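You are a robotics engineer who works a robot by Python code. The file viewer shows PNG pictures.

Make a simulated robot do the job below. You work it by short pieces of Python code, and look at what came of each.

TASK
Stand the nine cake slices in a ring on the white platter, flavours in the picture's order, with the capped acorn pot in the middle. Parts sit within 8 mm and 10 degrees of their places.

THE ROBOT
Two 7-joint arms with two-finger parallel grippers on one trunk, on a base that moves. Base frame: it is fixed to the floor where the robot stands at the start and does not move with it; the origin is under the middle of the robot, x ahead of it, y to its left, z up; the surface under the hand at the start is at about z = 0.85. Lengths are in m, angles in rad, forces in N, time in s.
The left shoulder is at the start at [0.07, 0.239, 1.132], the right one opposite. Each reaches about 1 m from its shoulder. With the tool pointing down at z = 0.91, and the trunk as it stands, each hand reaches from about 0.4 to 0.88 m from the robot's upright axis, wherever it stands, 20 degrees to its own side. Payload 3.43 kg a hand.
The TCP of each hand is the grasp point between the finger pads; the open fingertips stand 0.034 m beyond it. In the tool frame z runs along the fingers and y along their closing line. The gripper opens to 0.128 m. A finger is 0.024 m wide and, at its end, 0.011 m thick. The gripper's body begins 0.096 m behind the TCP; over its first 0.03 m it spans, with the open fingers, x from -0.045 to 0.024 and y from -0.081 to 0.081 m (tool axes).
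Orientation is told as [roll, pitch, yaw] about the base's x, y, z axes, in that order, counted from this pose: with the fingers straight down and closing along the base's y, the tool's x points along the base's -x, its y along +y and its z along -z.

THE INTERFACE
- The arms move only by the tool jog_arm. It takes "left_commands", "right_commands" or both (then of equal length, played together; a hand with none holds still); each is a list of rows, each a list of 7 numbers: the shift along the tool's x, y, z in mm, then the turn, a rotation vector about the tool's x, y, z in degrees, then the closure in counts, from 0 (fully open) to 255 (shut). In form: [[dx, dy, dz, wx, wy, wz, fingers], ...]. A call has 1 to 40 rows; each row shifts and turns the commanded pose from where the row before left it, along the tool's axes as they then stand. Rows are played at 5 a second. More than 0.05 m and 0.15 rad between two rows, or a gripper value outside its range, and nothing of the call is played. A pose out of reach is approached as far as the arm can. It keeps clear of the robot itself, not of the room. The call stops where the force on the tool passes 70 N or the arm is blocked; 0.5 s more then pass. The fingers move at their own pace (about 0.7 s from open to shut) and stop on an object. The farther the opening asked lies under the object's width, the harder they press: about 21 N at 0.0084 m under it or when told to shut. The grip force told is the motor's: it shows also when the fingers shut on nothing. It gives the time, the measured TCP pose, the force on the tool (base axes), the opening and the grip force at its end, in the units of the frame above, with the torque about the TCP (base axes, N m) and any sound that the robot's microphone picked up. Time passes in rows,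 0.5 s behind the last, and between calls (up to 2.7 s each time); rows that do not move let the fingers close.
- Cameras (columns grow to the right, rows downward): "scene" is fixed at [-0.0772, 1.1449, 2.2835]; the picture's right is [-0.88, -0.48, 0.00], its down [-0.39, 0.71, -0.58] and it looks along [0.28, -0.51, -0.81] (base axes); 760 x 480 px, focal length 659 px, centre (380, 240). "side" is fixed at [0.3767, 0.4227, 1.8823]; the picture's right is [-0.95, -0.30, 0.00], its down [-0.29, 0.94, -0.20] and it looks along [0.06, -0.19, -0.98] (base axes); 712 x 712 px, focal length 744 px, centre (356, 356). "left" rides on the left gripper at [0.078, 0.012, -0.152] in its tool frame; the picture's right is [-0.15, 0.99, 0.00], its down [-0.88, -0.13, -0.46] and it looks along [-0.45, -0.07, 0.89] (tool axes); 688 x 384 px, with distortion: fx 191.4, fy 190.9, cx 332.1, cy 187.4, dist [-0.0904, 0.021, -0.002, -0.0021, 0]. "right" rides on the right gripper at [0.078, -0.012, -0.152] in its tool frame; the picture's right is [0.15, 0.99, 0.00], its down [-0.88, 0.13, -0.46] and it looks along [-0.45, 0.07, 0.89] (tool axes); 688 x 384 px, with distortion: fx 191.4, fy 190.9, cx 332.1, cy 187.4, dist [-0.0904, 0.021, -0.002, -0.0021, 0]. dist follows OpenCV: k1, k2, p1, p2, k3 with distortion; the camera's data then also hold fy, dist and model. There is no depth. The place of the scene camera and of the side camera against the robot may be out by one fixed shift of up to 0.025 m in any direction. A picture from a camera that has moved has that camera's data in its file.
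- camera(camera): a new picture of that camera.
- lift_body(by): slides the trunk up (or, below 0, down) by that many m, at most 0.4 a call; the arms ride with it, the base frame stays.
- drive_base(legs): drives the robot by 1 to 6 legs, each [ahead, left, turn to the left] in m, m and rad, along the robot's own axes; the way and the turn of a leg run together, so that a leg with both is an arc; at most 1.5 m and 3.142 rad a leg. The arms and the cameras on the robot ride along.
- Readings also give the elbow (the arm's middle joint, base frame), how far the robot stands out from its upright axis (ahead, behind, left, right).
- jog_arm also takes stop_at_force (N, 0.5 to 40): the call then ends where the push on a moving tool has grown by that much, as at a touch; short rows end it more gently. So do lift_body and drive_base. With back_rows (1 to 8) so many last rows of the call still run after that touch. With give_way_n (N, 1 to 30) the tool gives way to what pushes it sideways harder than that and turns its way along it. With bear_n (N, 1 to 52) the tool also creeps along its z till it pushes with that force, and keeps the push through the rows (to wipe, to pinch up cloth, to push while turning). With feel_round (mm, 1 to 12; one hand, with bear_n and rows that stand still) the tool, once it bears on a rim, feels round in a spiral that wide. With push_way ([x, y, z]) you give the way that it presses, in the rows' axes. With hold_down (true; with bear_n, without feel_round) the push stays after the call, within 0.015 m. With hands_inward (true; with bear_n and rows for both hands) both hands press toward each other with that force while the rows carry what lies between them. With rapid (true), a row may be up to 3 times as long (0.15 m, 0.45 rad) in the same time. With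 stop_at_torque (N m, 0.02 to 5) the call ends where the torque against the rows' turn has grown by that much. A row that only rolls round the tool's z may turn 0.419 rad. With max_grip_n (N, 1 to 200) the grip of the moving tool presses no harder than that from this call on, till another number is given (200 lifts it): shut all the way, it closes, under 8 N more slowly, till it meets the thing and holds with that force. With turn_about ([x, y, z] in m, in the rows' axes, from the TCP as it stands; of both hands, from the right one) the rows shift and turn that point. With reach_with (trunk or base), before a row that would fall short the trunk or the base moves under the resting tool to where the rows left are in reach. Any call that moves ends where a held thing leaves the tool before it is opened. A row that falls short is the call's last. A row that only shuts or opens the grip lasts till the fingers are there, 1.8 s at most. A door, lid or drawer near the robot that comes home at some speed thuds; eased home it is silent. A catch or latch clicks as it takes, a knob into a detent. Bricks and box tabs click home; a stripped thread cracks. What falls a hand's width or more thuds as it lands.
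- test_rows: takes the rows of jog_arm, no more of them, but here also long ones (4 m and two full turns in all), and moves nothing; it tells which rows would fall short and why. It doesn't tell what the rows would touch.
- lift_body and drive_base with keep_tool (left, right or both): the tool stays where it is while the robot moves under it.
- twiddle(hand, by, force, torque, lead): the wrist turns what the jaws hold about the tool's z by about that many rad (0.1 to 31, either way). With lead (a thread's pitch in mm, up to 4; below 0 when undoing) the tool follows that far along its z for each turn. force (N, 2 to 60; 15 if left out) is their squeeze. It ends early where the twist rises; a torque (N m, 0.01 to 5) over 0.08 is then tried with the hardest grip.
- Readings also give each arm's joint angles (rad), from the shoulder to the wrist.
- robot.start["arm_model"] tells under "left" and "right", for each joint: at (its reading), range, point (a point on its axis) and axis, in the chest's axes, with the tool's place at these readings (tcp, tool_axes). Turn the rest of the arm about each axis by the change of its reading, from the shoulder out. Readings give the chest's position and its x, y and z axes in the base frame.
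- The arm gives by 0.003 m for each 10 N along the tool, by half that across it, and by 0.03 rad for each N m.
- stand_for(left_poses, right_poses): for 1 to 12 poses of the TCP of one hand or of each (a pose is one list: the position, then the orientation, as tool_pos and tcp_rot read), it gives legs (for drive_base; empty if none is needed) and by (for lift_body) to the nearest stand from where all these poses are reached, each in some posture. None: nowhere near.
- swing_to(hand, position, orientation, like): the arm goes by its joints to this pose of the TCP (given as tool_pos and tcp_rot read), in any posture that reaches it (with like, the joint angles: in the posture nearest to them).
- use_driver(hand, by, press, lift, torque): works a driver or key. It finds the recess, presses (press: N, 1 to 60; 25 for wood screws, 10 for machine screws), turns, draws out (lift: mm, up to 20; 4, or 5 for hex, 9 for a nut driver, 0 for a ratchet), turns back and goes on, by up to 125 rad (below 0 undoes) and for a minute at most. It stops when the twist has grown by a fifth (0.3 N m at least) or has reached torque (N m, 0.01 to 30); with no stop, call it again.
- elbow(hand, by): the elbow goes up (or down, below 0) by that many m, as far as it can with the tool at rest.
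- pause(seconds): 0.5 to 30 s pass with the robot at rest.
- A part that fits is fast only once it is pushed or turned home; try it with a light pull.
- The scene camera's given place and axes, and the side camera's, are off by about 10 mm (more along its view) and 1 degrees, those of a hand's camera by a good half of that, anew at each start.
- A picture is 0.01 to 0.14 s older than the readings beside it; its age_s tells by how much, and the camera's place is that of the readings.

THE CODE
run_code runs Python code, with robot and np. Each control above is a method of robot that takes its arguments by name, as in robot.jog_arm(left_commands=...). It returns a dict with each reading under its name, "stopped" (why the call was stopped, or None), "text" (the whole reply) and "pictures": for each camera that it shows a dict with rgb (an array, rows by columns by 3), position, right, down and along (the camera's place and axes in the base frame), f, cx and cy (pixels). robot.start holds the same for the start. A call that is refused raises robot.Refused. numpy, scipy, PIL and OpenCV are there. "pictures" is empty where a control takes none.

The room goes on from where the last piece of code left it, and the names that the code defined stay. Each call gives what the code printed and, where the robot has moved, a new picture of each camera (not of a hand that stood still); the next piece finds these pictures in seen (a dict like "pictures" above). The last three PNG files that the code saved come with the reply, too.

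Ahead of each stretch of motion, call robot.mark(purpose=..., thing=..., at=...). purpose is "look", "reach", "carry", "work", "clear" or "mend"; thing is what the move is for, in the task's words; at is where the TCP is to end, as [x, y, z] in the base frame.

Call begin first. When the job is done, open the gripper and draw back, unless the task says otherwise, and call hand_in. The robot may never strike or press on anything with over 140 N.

Request:
begin()

```text
The code runs in /workdir/runs/start0.
time_s: 0.0
left_tool_pos: [0.4353, 0.5013, 1.0989]
left_tcp_rot: [0.001, 0.002, 0.002]
left_wrist_force: [-0.1, 0.7, -0.6]
left_torque: [0.0, 0.02, -0.01]
left_opening: 0.1277
left_gripper_force: 0.1
left_joint angles: [-0.072, 2.046, 0.248, 1.944, 2.068, -1.541, 0.443]
left_elbow: [0.1155, 0.618, 1.3315]
right_tool_pos: [0.3562, 0.0624, 1.1978]
right_tcp_rot: [-0.001, 0.001, 0.001]
right_wrist_force: [-0.1, 0.3, 0.4]
right_torque: [-0.02, 0.0, -0.02]
right_opening: 0.1279
right_gripper_force: 0.1
right_joint angles: [2.15, 0.134, -1.299, 1.876, -0.916, 1.689, -1.278]
right_elbow: [0.4233, -0.2631, 1.3711]
trunk travel left (down, up): [-0.612, 0.328]
robot x, y, heading: [-0.0046, 0.0048, 0.003]
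stands out: [0.511, 0.299, 0.705, 0.334]
chest position: [0.0033, 0.0023, 1.1313]
chest axes: [[1.0, 0.0, -0.0029], [0.0, 1.0, -0.002], [0.0029, 0.002, 1.0]]
at 0 s; pictures: scene, right, left, side
```

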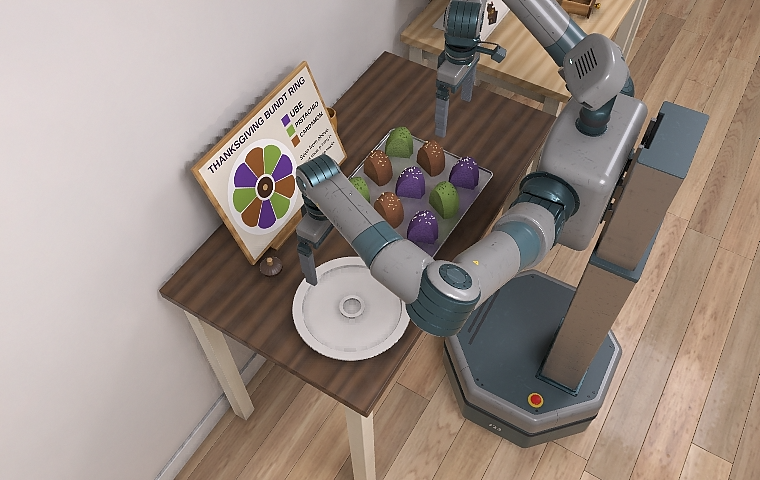

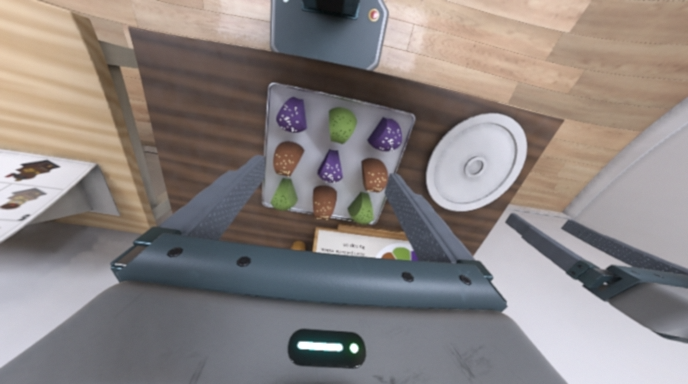

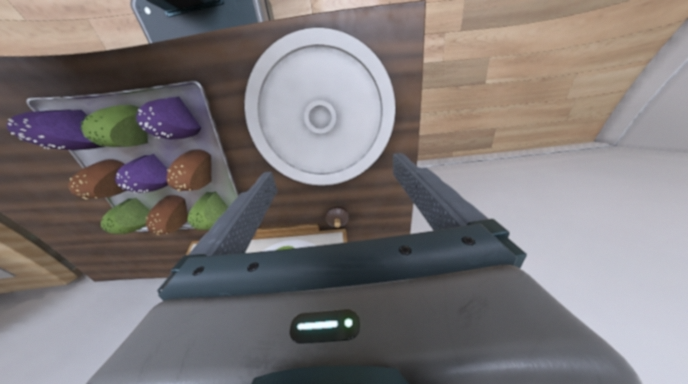

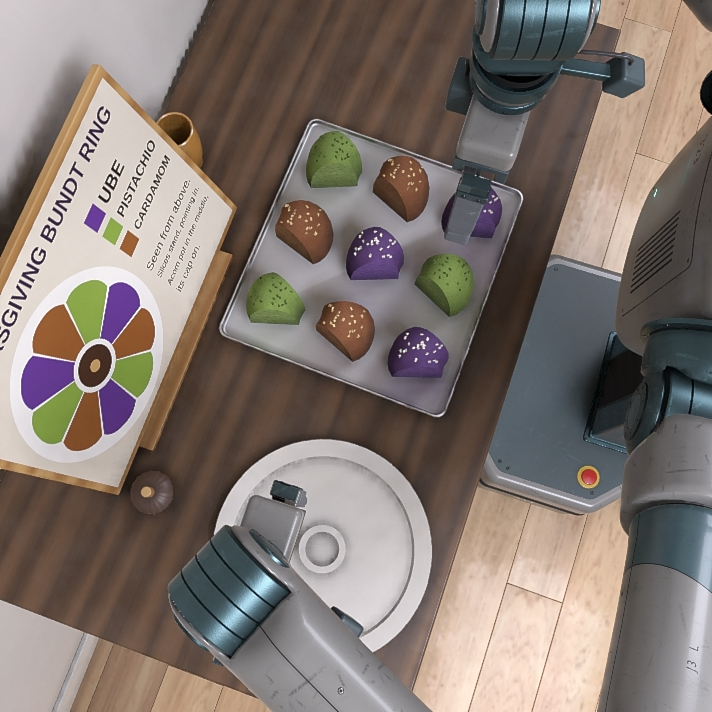

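```python
import cv2, json
from PIL import Image
S=robot.start
print(S.keys())
P=S['pictures']
for k,v in P.items():
    print(k,{a:(b if a!='rgb' else b.shape) for a,b in v.items()})
print(S['arm_model'])
def crop(img,box,s,name):
    im=Image.fromarray(img).crop(box)
    im=im.resize((int(im.width*s),int(im.height*s)),Image.BICUBIC)
    im.save(name)
crop(P['side']['rgb'],(0,50,260,530),3,'a.png')
crop(P['side']['rgb'],(200,100,540,440),4,'b.png')
crop(P['scene']['rgb'],(180,50,510,370),4,'c.png')
```

```text
dict_keys(['stopped', 'text', 'time_s', 'left_tool_pos', 'left_tcp_rot', 'left_wrist_force', 'left_torque', 'left_opening', 'left_gripper_force', 'left_joint angles', 'left_elbow', 'right_tool_pos', 'right_tcp_rot', 'right_wrist_force', 'right_torque', 'right_opening', 'right_gripper_force', 'right_joint angles', 'right_elbow', 'trunk travel left (down, up)', 'robot x, y, heading', 'stands out', 'chest position', 'chest axes', 'pictures', 'arm_model'])
scene {'position': array([-0.0772,  1.1449,  2.2835]), 'right': array([-0.8773, -0.4799,  0.    ]), 'down': array([-0.3904,  0.7138, -0.5815]), 'along': array([ 0.279 , -0.5102, -0.8136]), 'f': 659.4, 'cx': 380.0, 'cy': 240.0, 'age_s': 0.048, 'rgb': (480, 760, 3)}
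right {'position': array([0.2792, 0.0518, 1.3482]), 'right': array([-0.1445,  0.9895, -0.    ]), 'down': array([0.8804, 0.1285, 0.4564]), 'along': array([ 0.4516,  0.0659, -0.8897]), 'f': 191.4, 'cx': 332.1, 'cy': 187.4, 'fy': 190.9, 'dist': array([-0.0904,  0.021 , -0.002 , -0.0021,  0.    ]), 'model': 'radial', 'age_s': 0.039, 'rgb': (384, 688, 3)}
left {'position': array([0.3592, 0.5116, 1.2526]), 'right': array([ 1.459e-01,  9.893e-01, -2.000e-04]), 'down': array([ 0.8817, -0.1299,  0.4535]), 'along': array([ 0.4487, -0.0663, -0.8913]), 'f': 191.4, 'cx': 332.1, 'cy': 187.4, 'fy': 190.9, 'dist': array([-0.0904,  0.021 , -0.002 , -0.0021,  0.    ]), 'model': 'radial', 'age_s': 0.032, 'rgb': (384, 688, 3)}
side {'position': array([0.3767, 0.4227, 1.8823]), 'right': array([-0.9547, -0.2976,  0.    ]), 'down': array([-0.2915,  0.935 , -0.202 ]), 'along': array([ 0.0601, -0.1929, -0.9794]), 'f': 743.8, 'cx': 356.0, 'cy': 356.0, 'age_s': 0.053, 'rgb': (712, 712, 3)}
{'left': {'at': [-0.07138, 2.04483, 0.24766, 1.9436, 2.06734, -1.54182, 0.44366], 'range': [[-1.15192, 2.96706], [-0.40143, 2.56563], [-2.56563, 2.56563], [0.03491, 2.51327], [-2.86234, 2.86234], [-2.00713, 2.00713], [-3.00197, 3.00197]], 'point': [[0.0667, 0.161, 0.0009], [0.0667, 0.2372, 0.001], [0.0707, 0.3514, 0.0598], [0.1121, 0.6142, 0.2019], [0.222, 0.5938, 0.2148], [0.4288, 0.4958, 0.2088], [0.4291, 0.496, 0.1538]], 'axis': [[0.0, -1.0, -0.002], [0.9977, 0.0001, -0.0684], [-0.0312, -0.8888, -0.4573], [0.1855, 0.4444, -0.8764], [-0.9033, 0.4282, 0.0259], [-0.4284, -0.9036, -0.0052], [-0.005, -0.0035, 1.0]], 'slides': [False, False, False, False, False, False, False], 'tcp': [0.43, 0.4966, -0.0272], 'tool_axes': [[-1.0, -0.0009, -0.005], [-0.0009, 1.0, 0.0035], [0.005, 0.0035, -1.0]]}, 'right': {'at': [2.14972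, 0.13387, -1.29765, 1.87588, -0.9163, 1.69018, -1.27741], 'range': [[-1.15192, 2.96706], [-0.40143, 2.56563], [-2.56563, 2.56563], [0.03491, 2.51327], [-2.86234, 2.86234], [-2.00713, 2.00713], [-3.00197, 3.00197]], 'point': [[0.0667, -0.1656, 0.0002], [0.0667, -0.2417, 0.0001], [0.1731, -0.259, 0.07], [0.4201, -0.2683, 0.243], [0.4145, -0.1608, 0.2759], [0.3487, 0.0567, 0.3035], [0.3489, 0.0569, 0.2485]], 'axis': [[0.0, -1.0, -0.002], [0.5495, 0.0017, -0.8355], [0.828, -0.1346, 0.5443], [-0.5592, -0.2689, 0.7842], [-0.2876, 0.9501, 0.1207], [-0.9573, -0.289, -0.0056], [0.0049, 0.0031, -1.0]], 'slides': [False, False, False, False, False, False, False], 'tcp': [0.3498, 0.0574, 0.0675], 'tool_axes': [[-1.0, 0.0001, -0.0049], [0.0001, 1.0, 0.0031], [0.0049, 0.0031, -1.0]]}}
at 0 s; pictures: a.png, b.png, c.png
```

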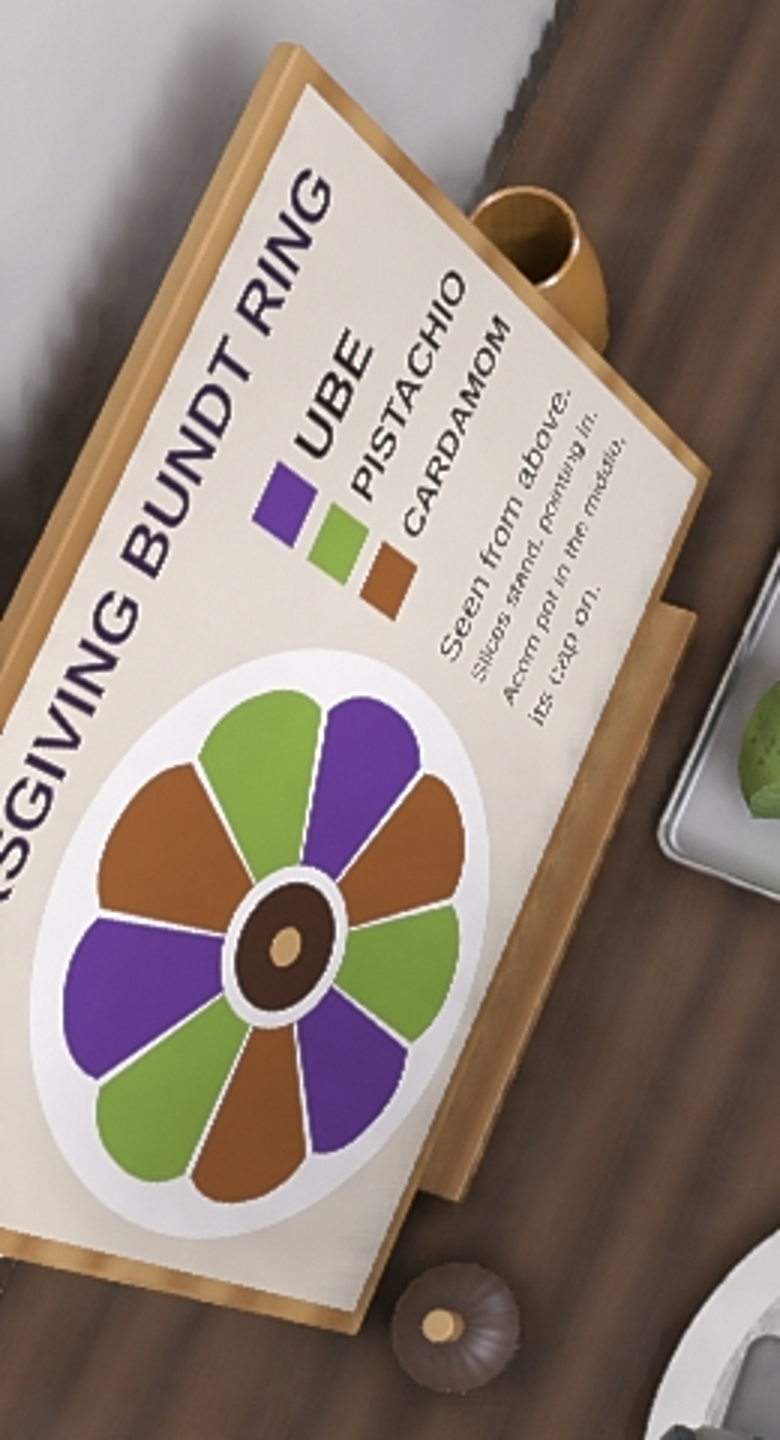

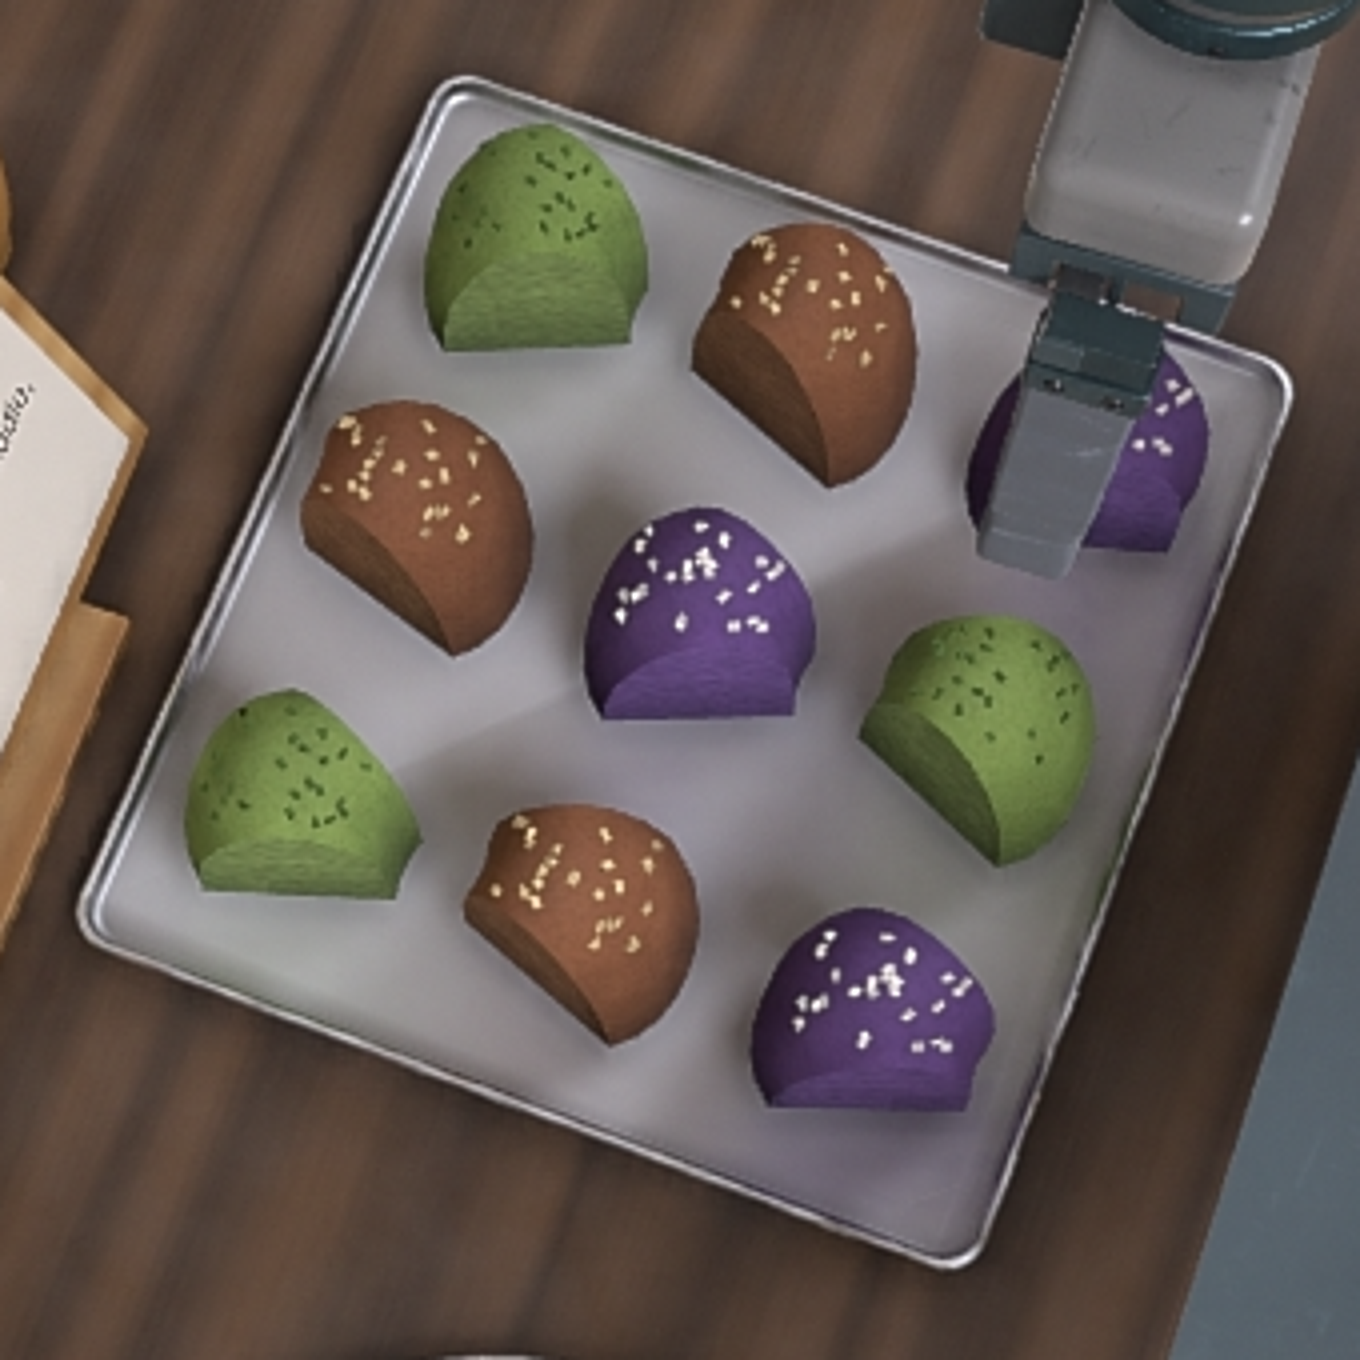

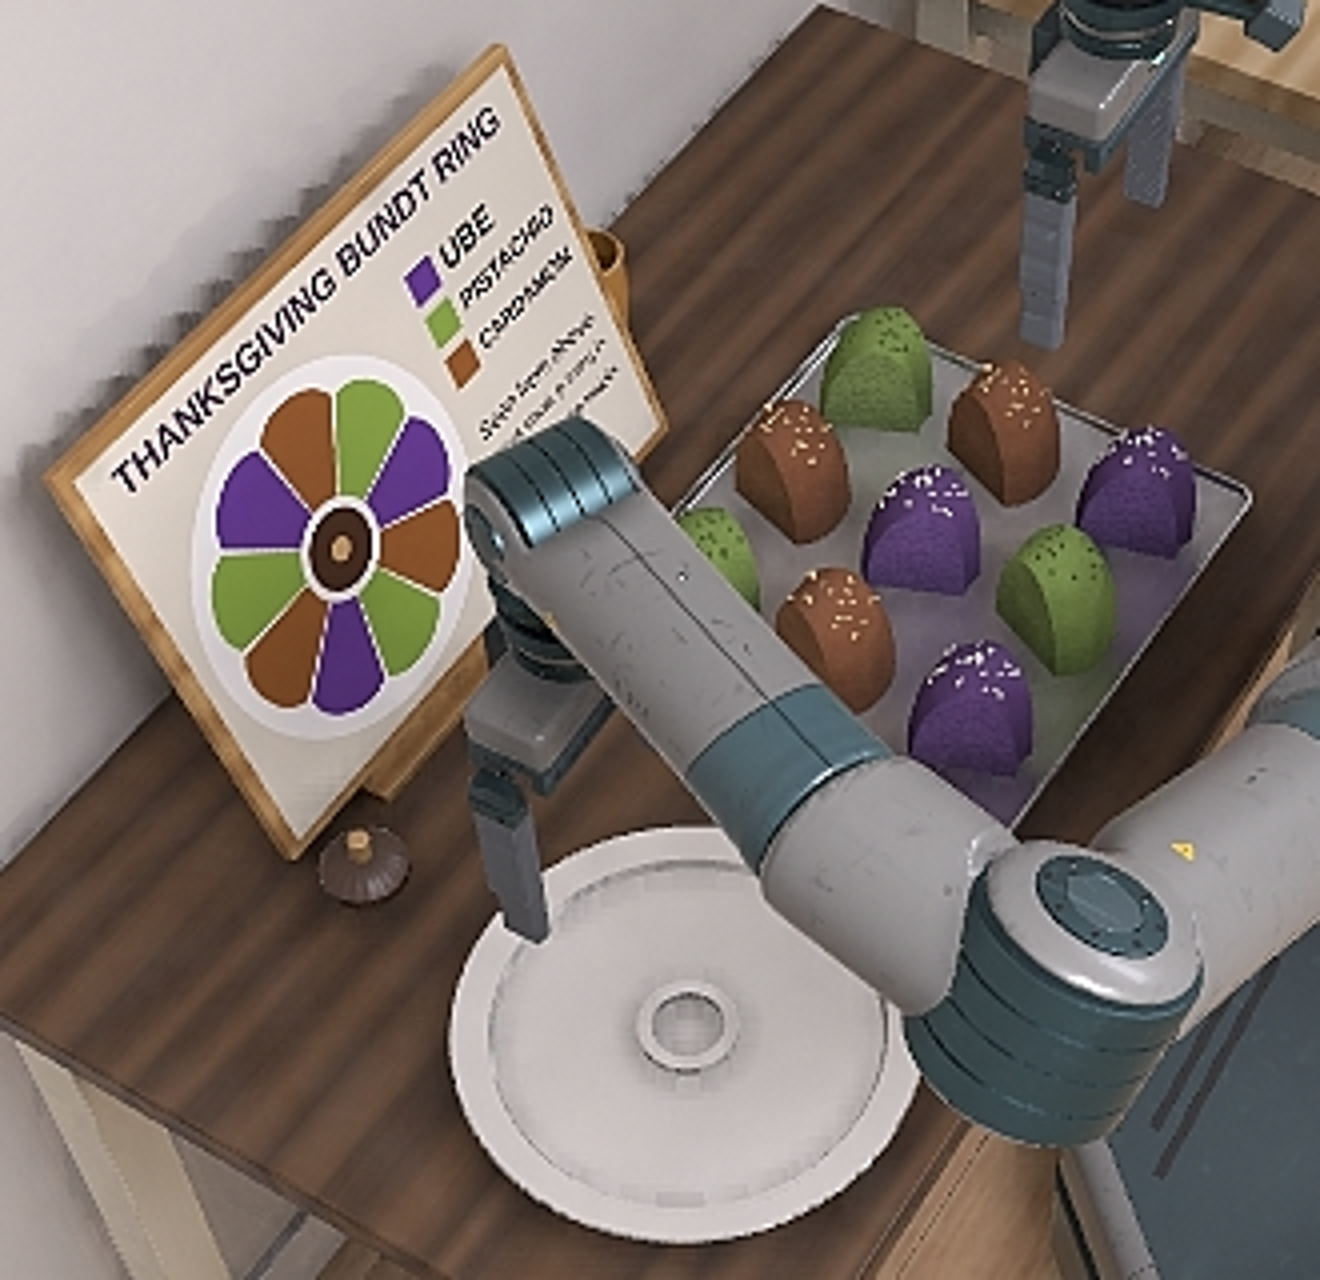

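```python
crop(P['right']['rgb'],(250,70,540,270),5,'a.png')
crop(P['left']['rgb'],(0,10,430,270),3.5,'b.png')
crop(P['side']['rgb'],(110,420,450,680),4,'c.png')
```

```text
at 0 s; pictures: a.png, b.png, c.png
```

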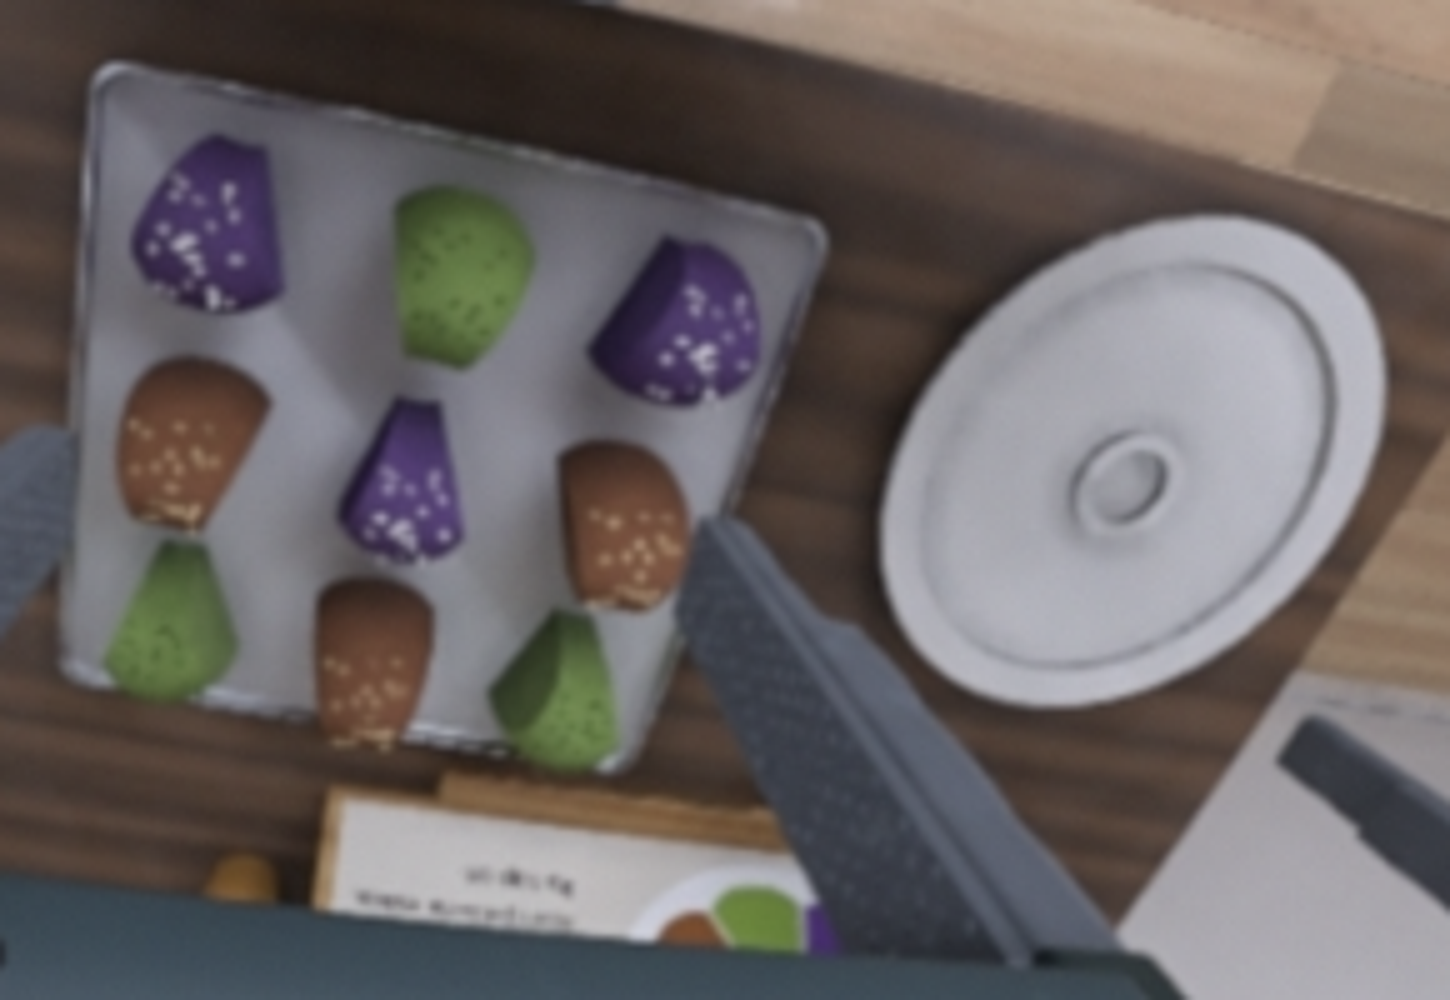

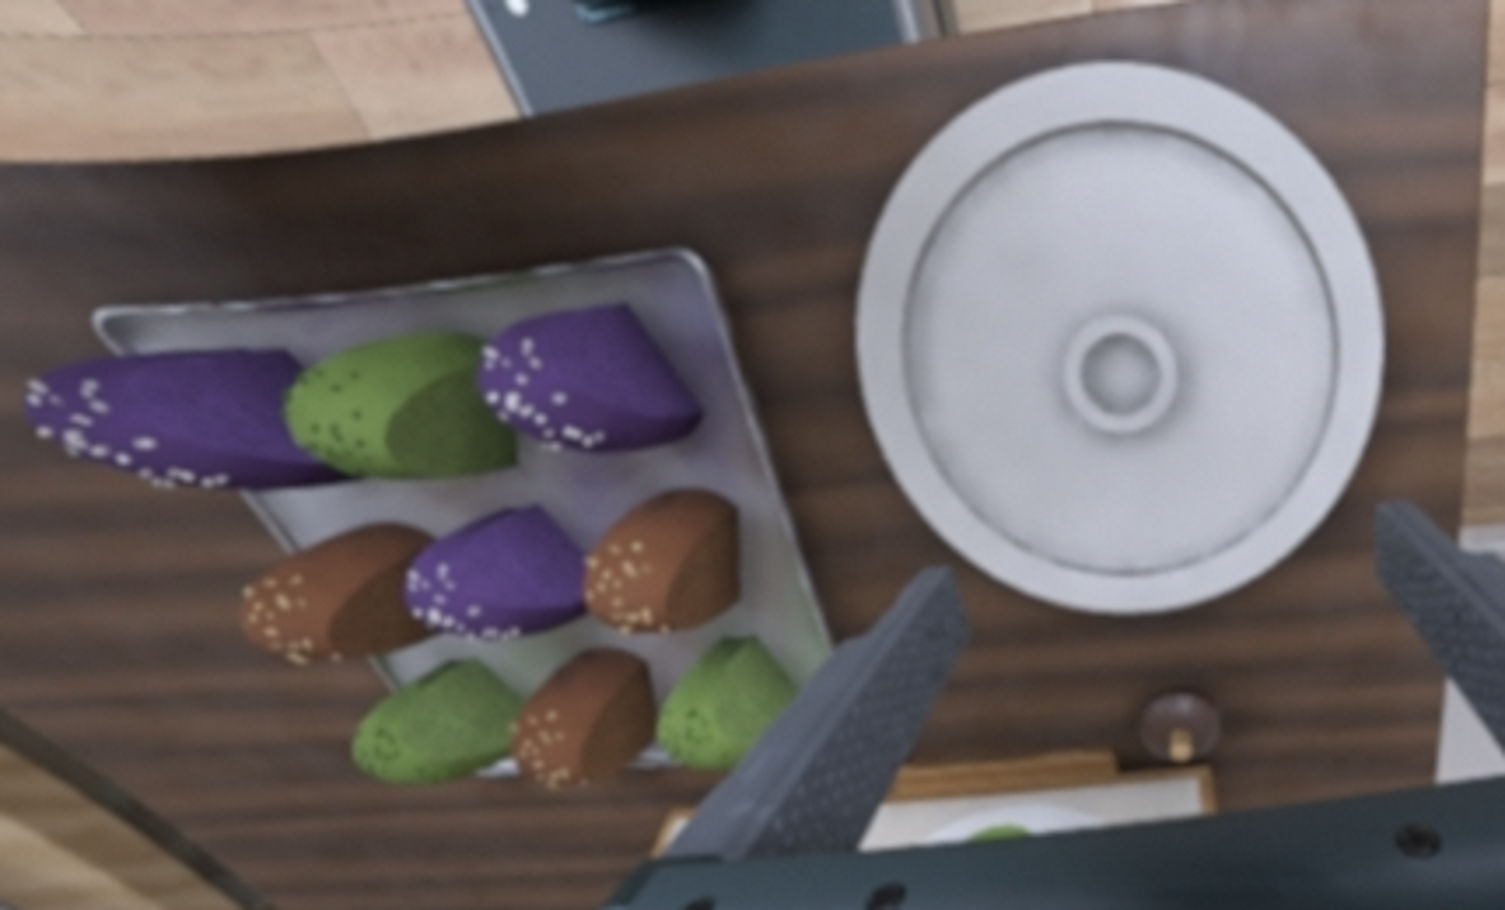

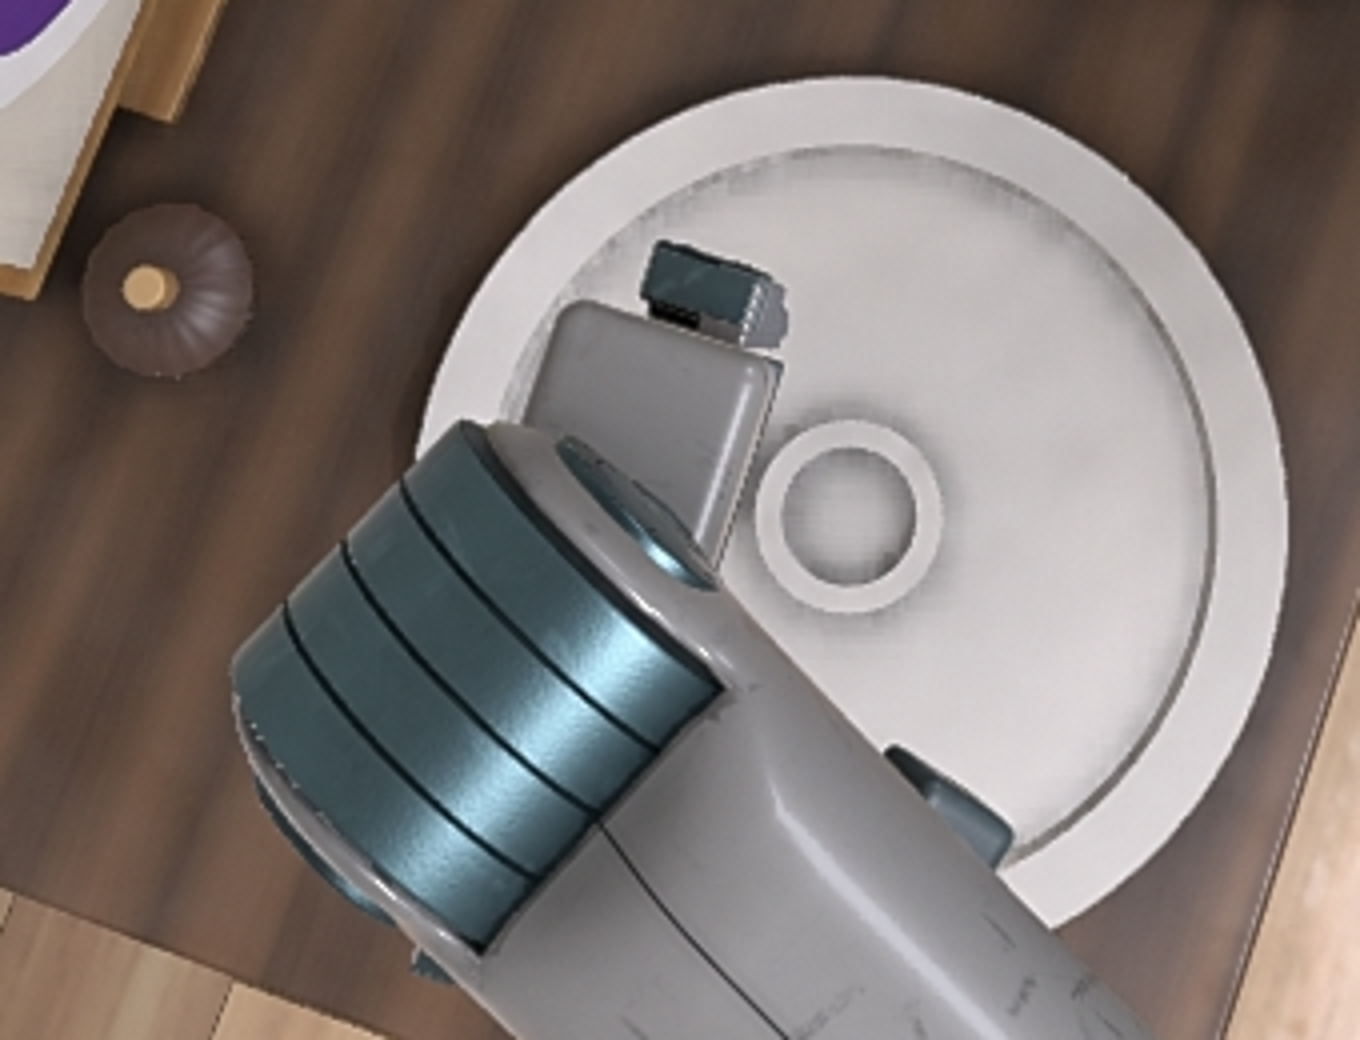

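```python
from scipy.spatial.transform import Rotation as Rot
from scipy.optimize import least_squares
def camR(c):
    M=np.array([c['right'],c['down'],c['along']],float)
    u,s,vt=np.linalg.svd(M); return u@vt
def proj(c,X):
    X=np.atleast_2d(X)
    Y=(X-c['position'])@camR(c).T
    x=Y[:,0]/Y[:,2]; y=Y[:,1]/Y[:,2]
    if 'dist' in c:
        k1,k2,p1,p2,k3=c['dist']; r2=x*x+y*y
        rad=1+k1*r2+k2*r2*r2+k3*r2**3
        x,y=x*rad+2*p1*x*y+p2*(r2+2*x*x), y*rad+p1*(r2+2*y*y)+2*p2*x*y
    return np.c_[c['f']*x+c['cx'], c.get('fy',c['f'])*y+c['cy']]
def ray(c,uv):
    uv=np.atleast_2d(np.array(uv,float))
    xd=(uv[:,0]-c['cx'])/c['f']; yd=(uv[:,1]-c['cy'])/c.get('fy',c['f'])
    x,y=xd.copy(),yd.copy()
    if 'dist' in c:
        k1,k2,p1,p2,k3=c['dist']
        for i in range(40):
            r2=x*x+y*y; rad=1+k1*r2+k2*r2*r2+k3*r2**3
            x,y=(xd-2*p1*x*y-p2*(r2+2*x*x))/rad,(yd-p1*(r2+2*y*y)-2*p2*x*y)/rad
    d=np.c_[x,y,np.ones(len(x))]@camR(c)
    return d/np.linalg.norm(d,axis=1)[:,None]
def onz(c,uv,z):
    d=ray(c,uv); t=(z-c['position'][2])/d[:,2]
    return c['position']+d*t[:,None]
def tri(obs):
    A=np.zeros((3,3));b=np.zeros(3)
    for c,uv in obs:
        d=ray(c,uv)[0]; M=np.eye(3)-np.outer(d,d); A+=M;b+=M@c['position']
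    X=np.linalg.solve(A,b)
    return X,[np.round(proj(c,X)[0]-uv,1) for c,uv in obs]
def rect(c,z,x0,x1,y0,y1,res=0.001):
    xs=np.arange(x1,x0,-res); ys=np.arange(y1,y0,-res)
    Y,X=np.meshgrid(ys,xs)
    uv=proj(c,np.c_[X.ravel(),Y.ravel(),np.full(X.size,z)])-0.5
    return cv2.remap(c['rgb'],uv[:,0].reshape(X.shape).astype('f'),uv[:,1].reshape(X.shape).astype('f'),cv2.INTER_CUBIC)
np.set_printoptions(precision=4,suppress=True,linewidth=160)
ims=[rect(P[k],0.86,0.2,0.8,-0.2,0.7,0.00125) for k in ['side','scene','left','right']]
for im in ims:
    for g in range(0,720,80): im[:,g]=(255,255,0)
    for g in range(0,480,80): im[g,:]=(255,255,0)
Image.fromarray(np.vstack([np.hstack(ims[:2]),np.hstack(ims[2:])])).save('a.png')
print('ring centre',tri([(P['side'],(110+849/4,420+516/4)),(P['scene'],(180+688/4,50+1023/4)),(P['left'],(1121/3.5,10+374/3.5)),(P['right'],(250+1128/5,70+483/5))]))
print('cap knob',tri([(P['side'],(110+147/4,420+288/4)),(P['scene'],(180+358/4,50+838/4)),(P['left'],(1180/3.5,10+750/3.5))]))
```

```text
ring centre (array([0.3939, 0.4773, 0.8701]), [array([ 9. , -3.2]), array([-9.8, -0.1]), array([-3.4, -2.3]), array([ 1.3, -1.8])])
cap knob (array([0.6218, 0.4786, 0.916 ]), [array([13. ,  1.8]), array([-7. , -0.8]), array([-2.4,  0.7])])
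at 0 s; pictures: a.png
```

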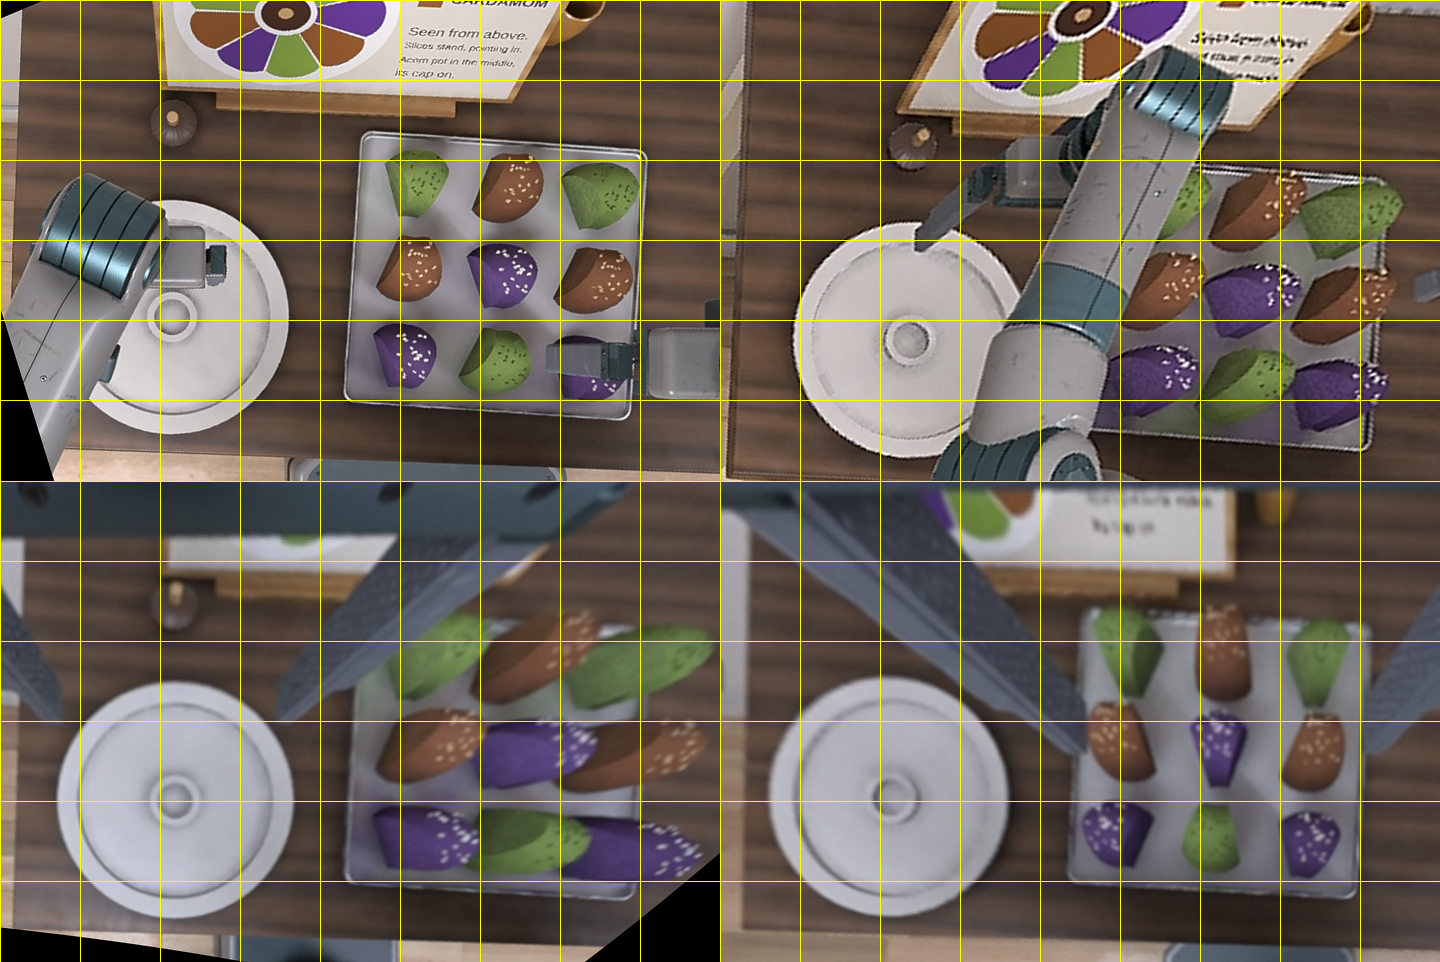

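```python
from PIL import ImageDraw
def tile(img,cx,cy,h=20,s=10,pts=None,gain=1.0,label=''):
    x0,y0=int(round(cx))-h,int(round(cy))-h
    im=Image.fromarray(np.clip(img.astype(float)*gain,0,255).astype('uint8')).crop((x0,y0,x0+2*h,y0+2*h)).resize((2*h*s,2*h*s),Image.BICUBIC)
    d=ImageDraw.Draw(im)
    for g in range(x0,x0+2*h):
        if g%5==0:
            d.line([((g-x0)*s,0),((g-x0)*s,8)],fill=(255,255,0)); d.text(((g-x0)*s-8,9),str(g),fill=(255,255,0))
    for g in range(y0,y0+2*h):
        if g%5==0:
            d.line([(0,(g-y0)*s),(8,(g-y0)*s)],fill=(255,255,0)); d.text((10,(g-y0)*s-5),str(g),fill=(255,255,0))
    for gx in range(x0,x0+2*h):
        for gy in range(y0,y0+2*h):
            if gx%5==0 and gy%5==0: d.point([((gx-x0)*s,(gy-y0)*s)],fill=(0,255,255))
    if pts is not None:
        for u,v in np.atleast_2d(pts):
            a,b=(u-x0)*s,(v-y0)*s
            d.ellipse([a-2,b-2,a+2,b+2],fill=(255,0,0))
    d.text((2*h*s-100,2*h*s-12),label,fill=(0,255,0))
    return np.array(im)
def sheet(ts,n,name):
    while len(ts)%n: ts.append(np.zeros_like(ts[0]))
    Image.fromarray(np.vstack([np.hstack(ts[i:i+n]) for i in range(0,len(ts),n)])).save(name)
R0=np.diag([-1.,1,-1])
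def toolR(rpy): return Rot.from_euler('xyz',rpy).as_matrix()@R0
def pose(r,h): return np.array(r[h+'_tool_pos']),toolR(r[h+'_tcp_rot'])
def tips(op): return np.array([[sx*0.012,sy*(op/2+t),0.034] for sy in(-1,1) for t in (0,0.011) for sx in (-1,1)])
TW={}
for h in['left','right']:
    p,R=pose(S,h); TW[h]=p+tips(0.128)@R.T
    print(h,R.T@(P[h]['position']-p),'\n',camR(P[h])@R)
ts=[]
for k,h in [('left','left'),('right','right'),('right','left'),('side','right'),('scene','right'),('scene','left')]:
    uv=proj(P[k],TW[h])
    for j in (0,4):
        m=uv[j:j+4].mean(0); ts.append(tile(P[k]['rgb'],m[0],m[1],h=20,s=9,pts=uv,gain=1.3,label=k+' '+h))
sheet(ts,4,'a.png')
```

```text
left [ 0.0764  0.0106 -0.1535] 
 [[-0.1478  0.989   0.0009]
 [-0.8806 -0.1312 -0.4554]
 [-0.4503 -0.0681  0.8903]]
right [ 0.0772 -0.0107 -0.1503] 
 [[ 0.1435  0.9897 -0.0008]
 [-0.8801  0.1272 -0.4574]
 [-0.4526  0.0664  0.8892]]
at 0 s; pictures: a.png
```

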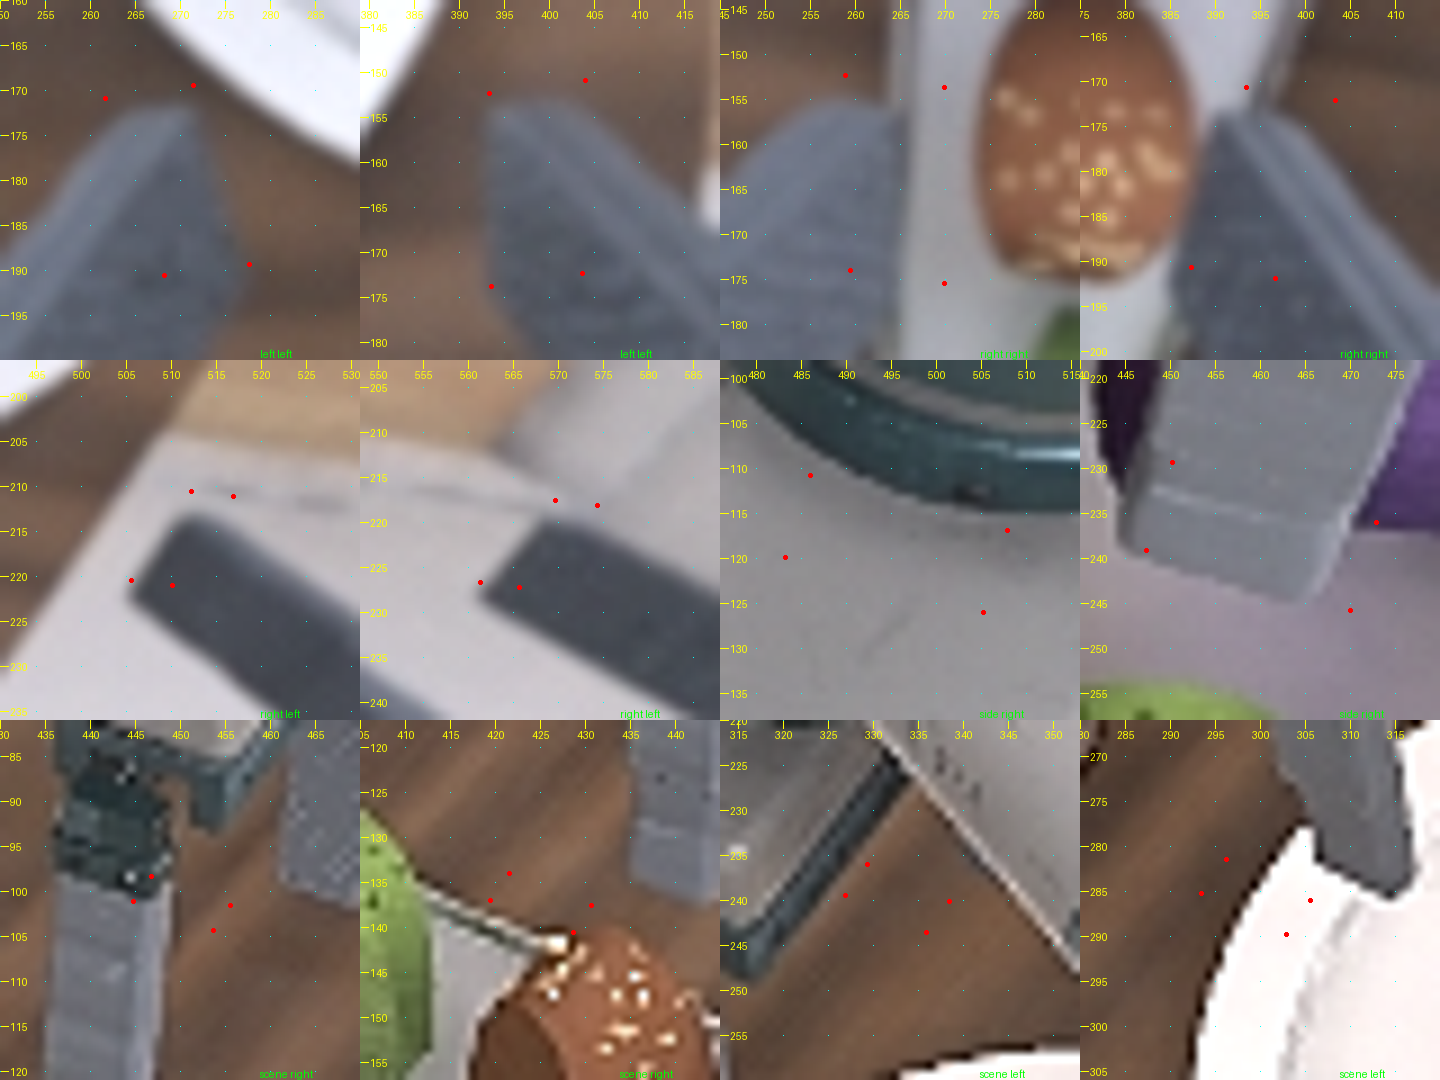

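```python
# slice names: row (N near, M mid, F far) + column (L left, C, R right)
sidec={'FR':(334,160),'MR':(401,188),'NR':(473,212),'FC':(304,231),'MC':(375,254),'NC':(445,285),'FL':(275,298),'ML':(346,331),'NL':(418,352)}
scenec={'FR':(399,143),'MR':(431,158),'NR':(464,173),'FC':(378,167),'MC':(410,182),'NC':(444,200),'FL':(357,192),'ML':(389,209),'NL':(422,227)}
rightc={'FR':(284,193),'MR':(288,159),'NR':(292,115),'FC':(325,203),'MC':(330,166),'NC':(342,125),'FL':(361,208),'ML':(375,175),'NL':(385,134)}
sheet([tile(P['side']['rgb'],*v,h=40,s=6,gain=1.3,label=k) for k,v in sidec.items()],3,'a.png')
sheet([tile(P['scene']['rgb'],*v,h=24,s=10,gain=1.3,label=k) for k,v in scenec.items()],3,'b.png')
sheet([tile(P['right']['rgb'],*v,h=24,s=10,gain=1.3,label=k) for k,v in rightc.items()],3,'c.png')
```

```text
at 0 s; pictures: a.png, b.png, c.png
```

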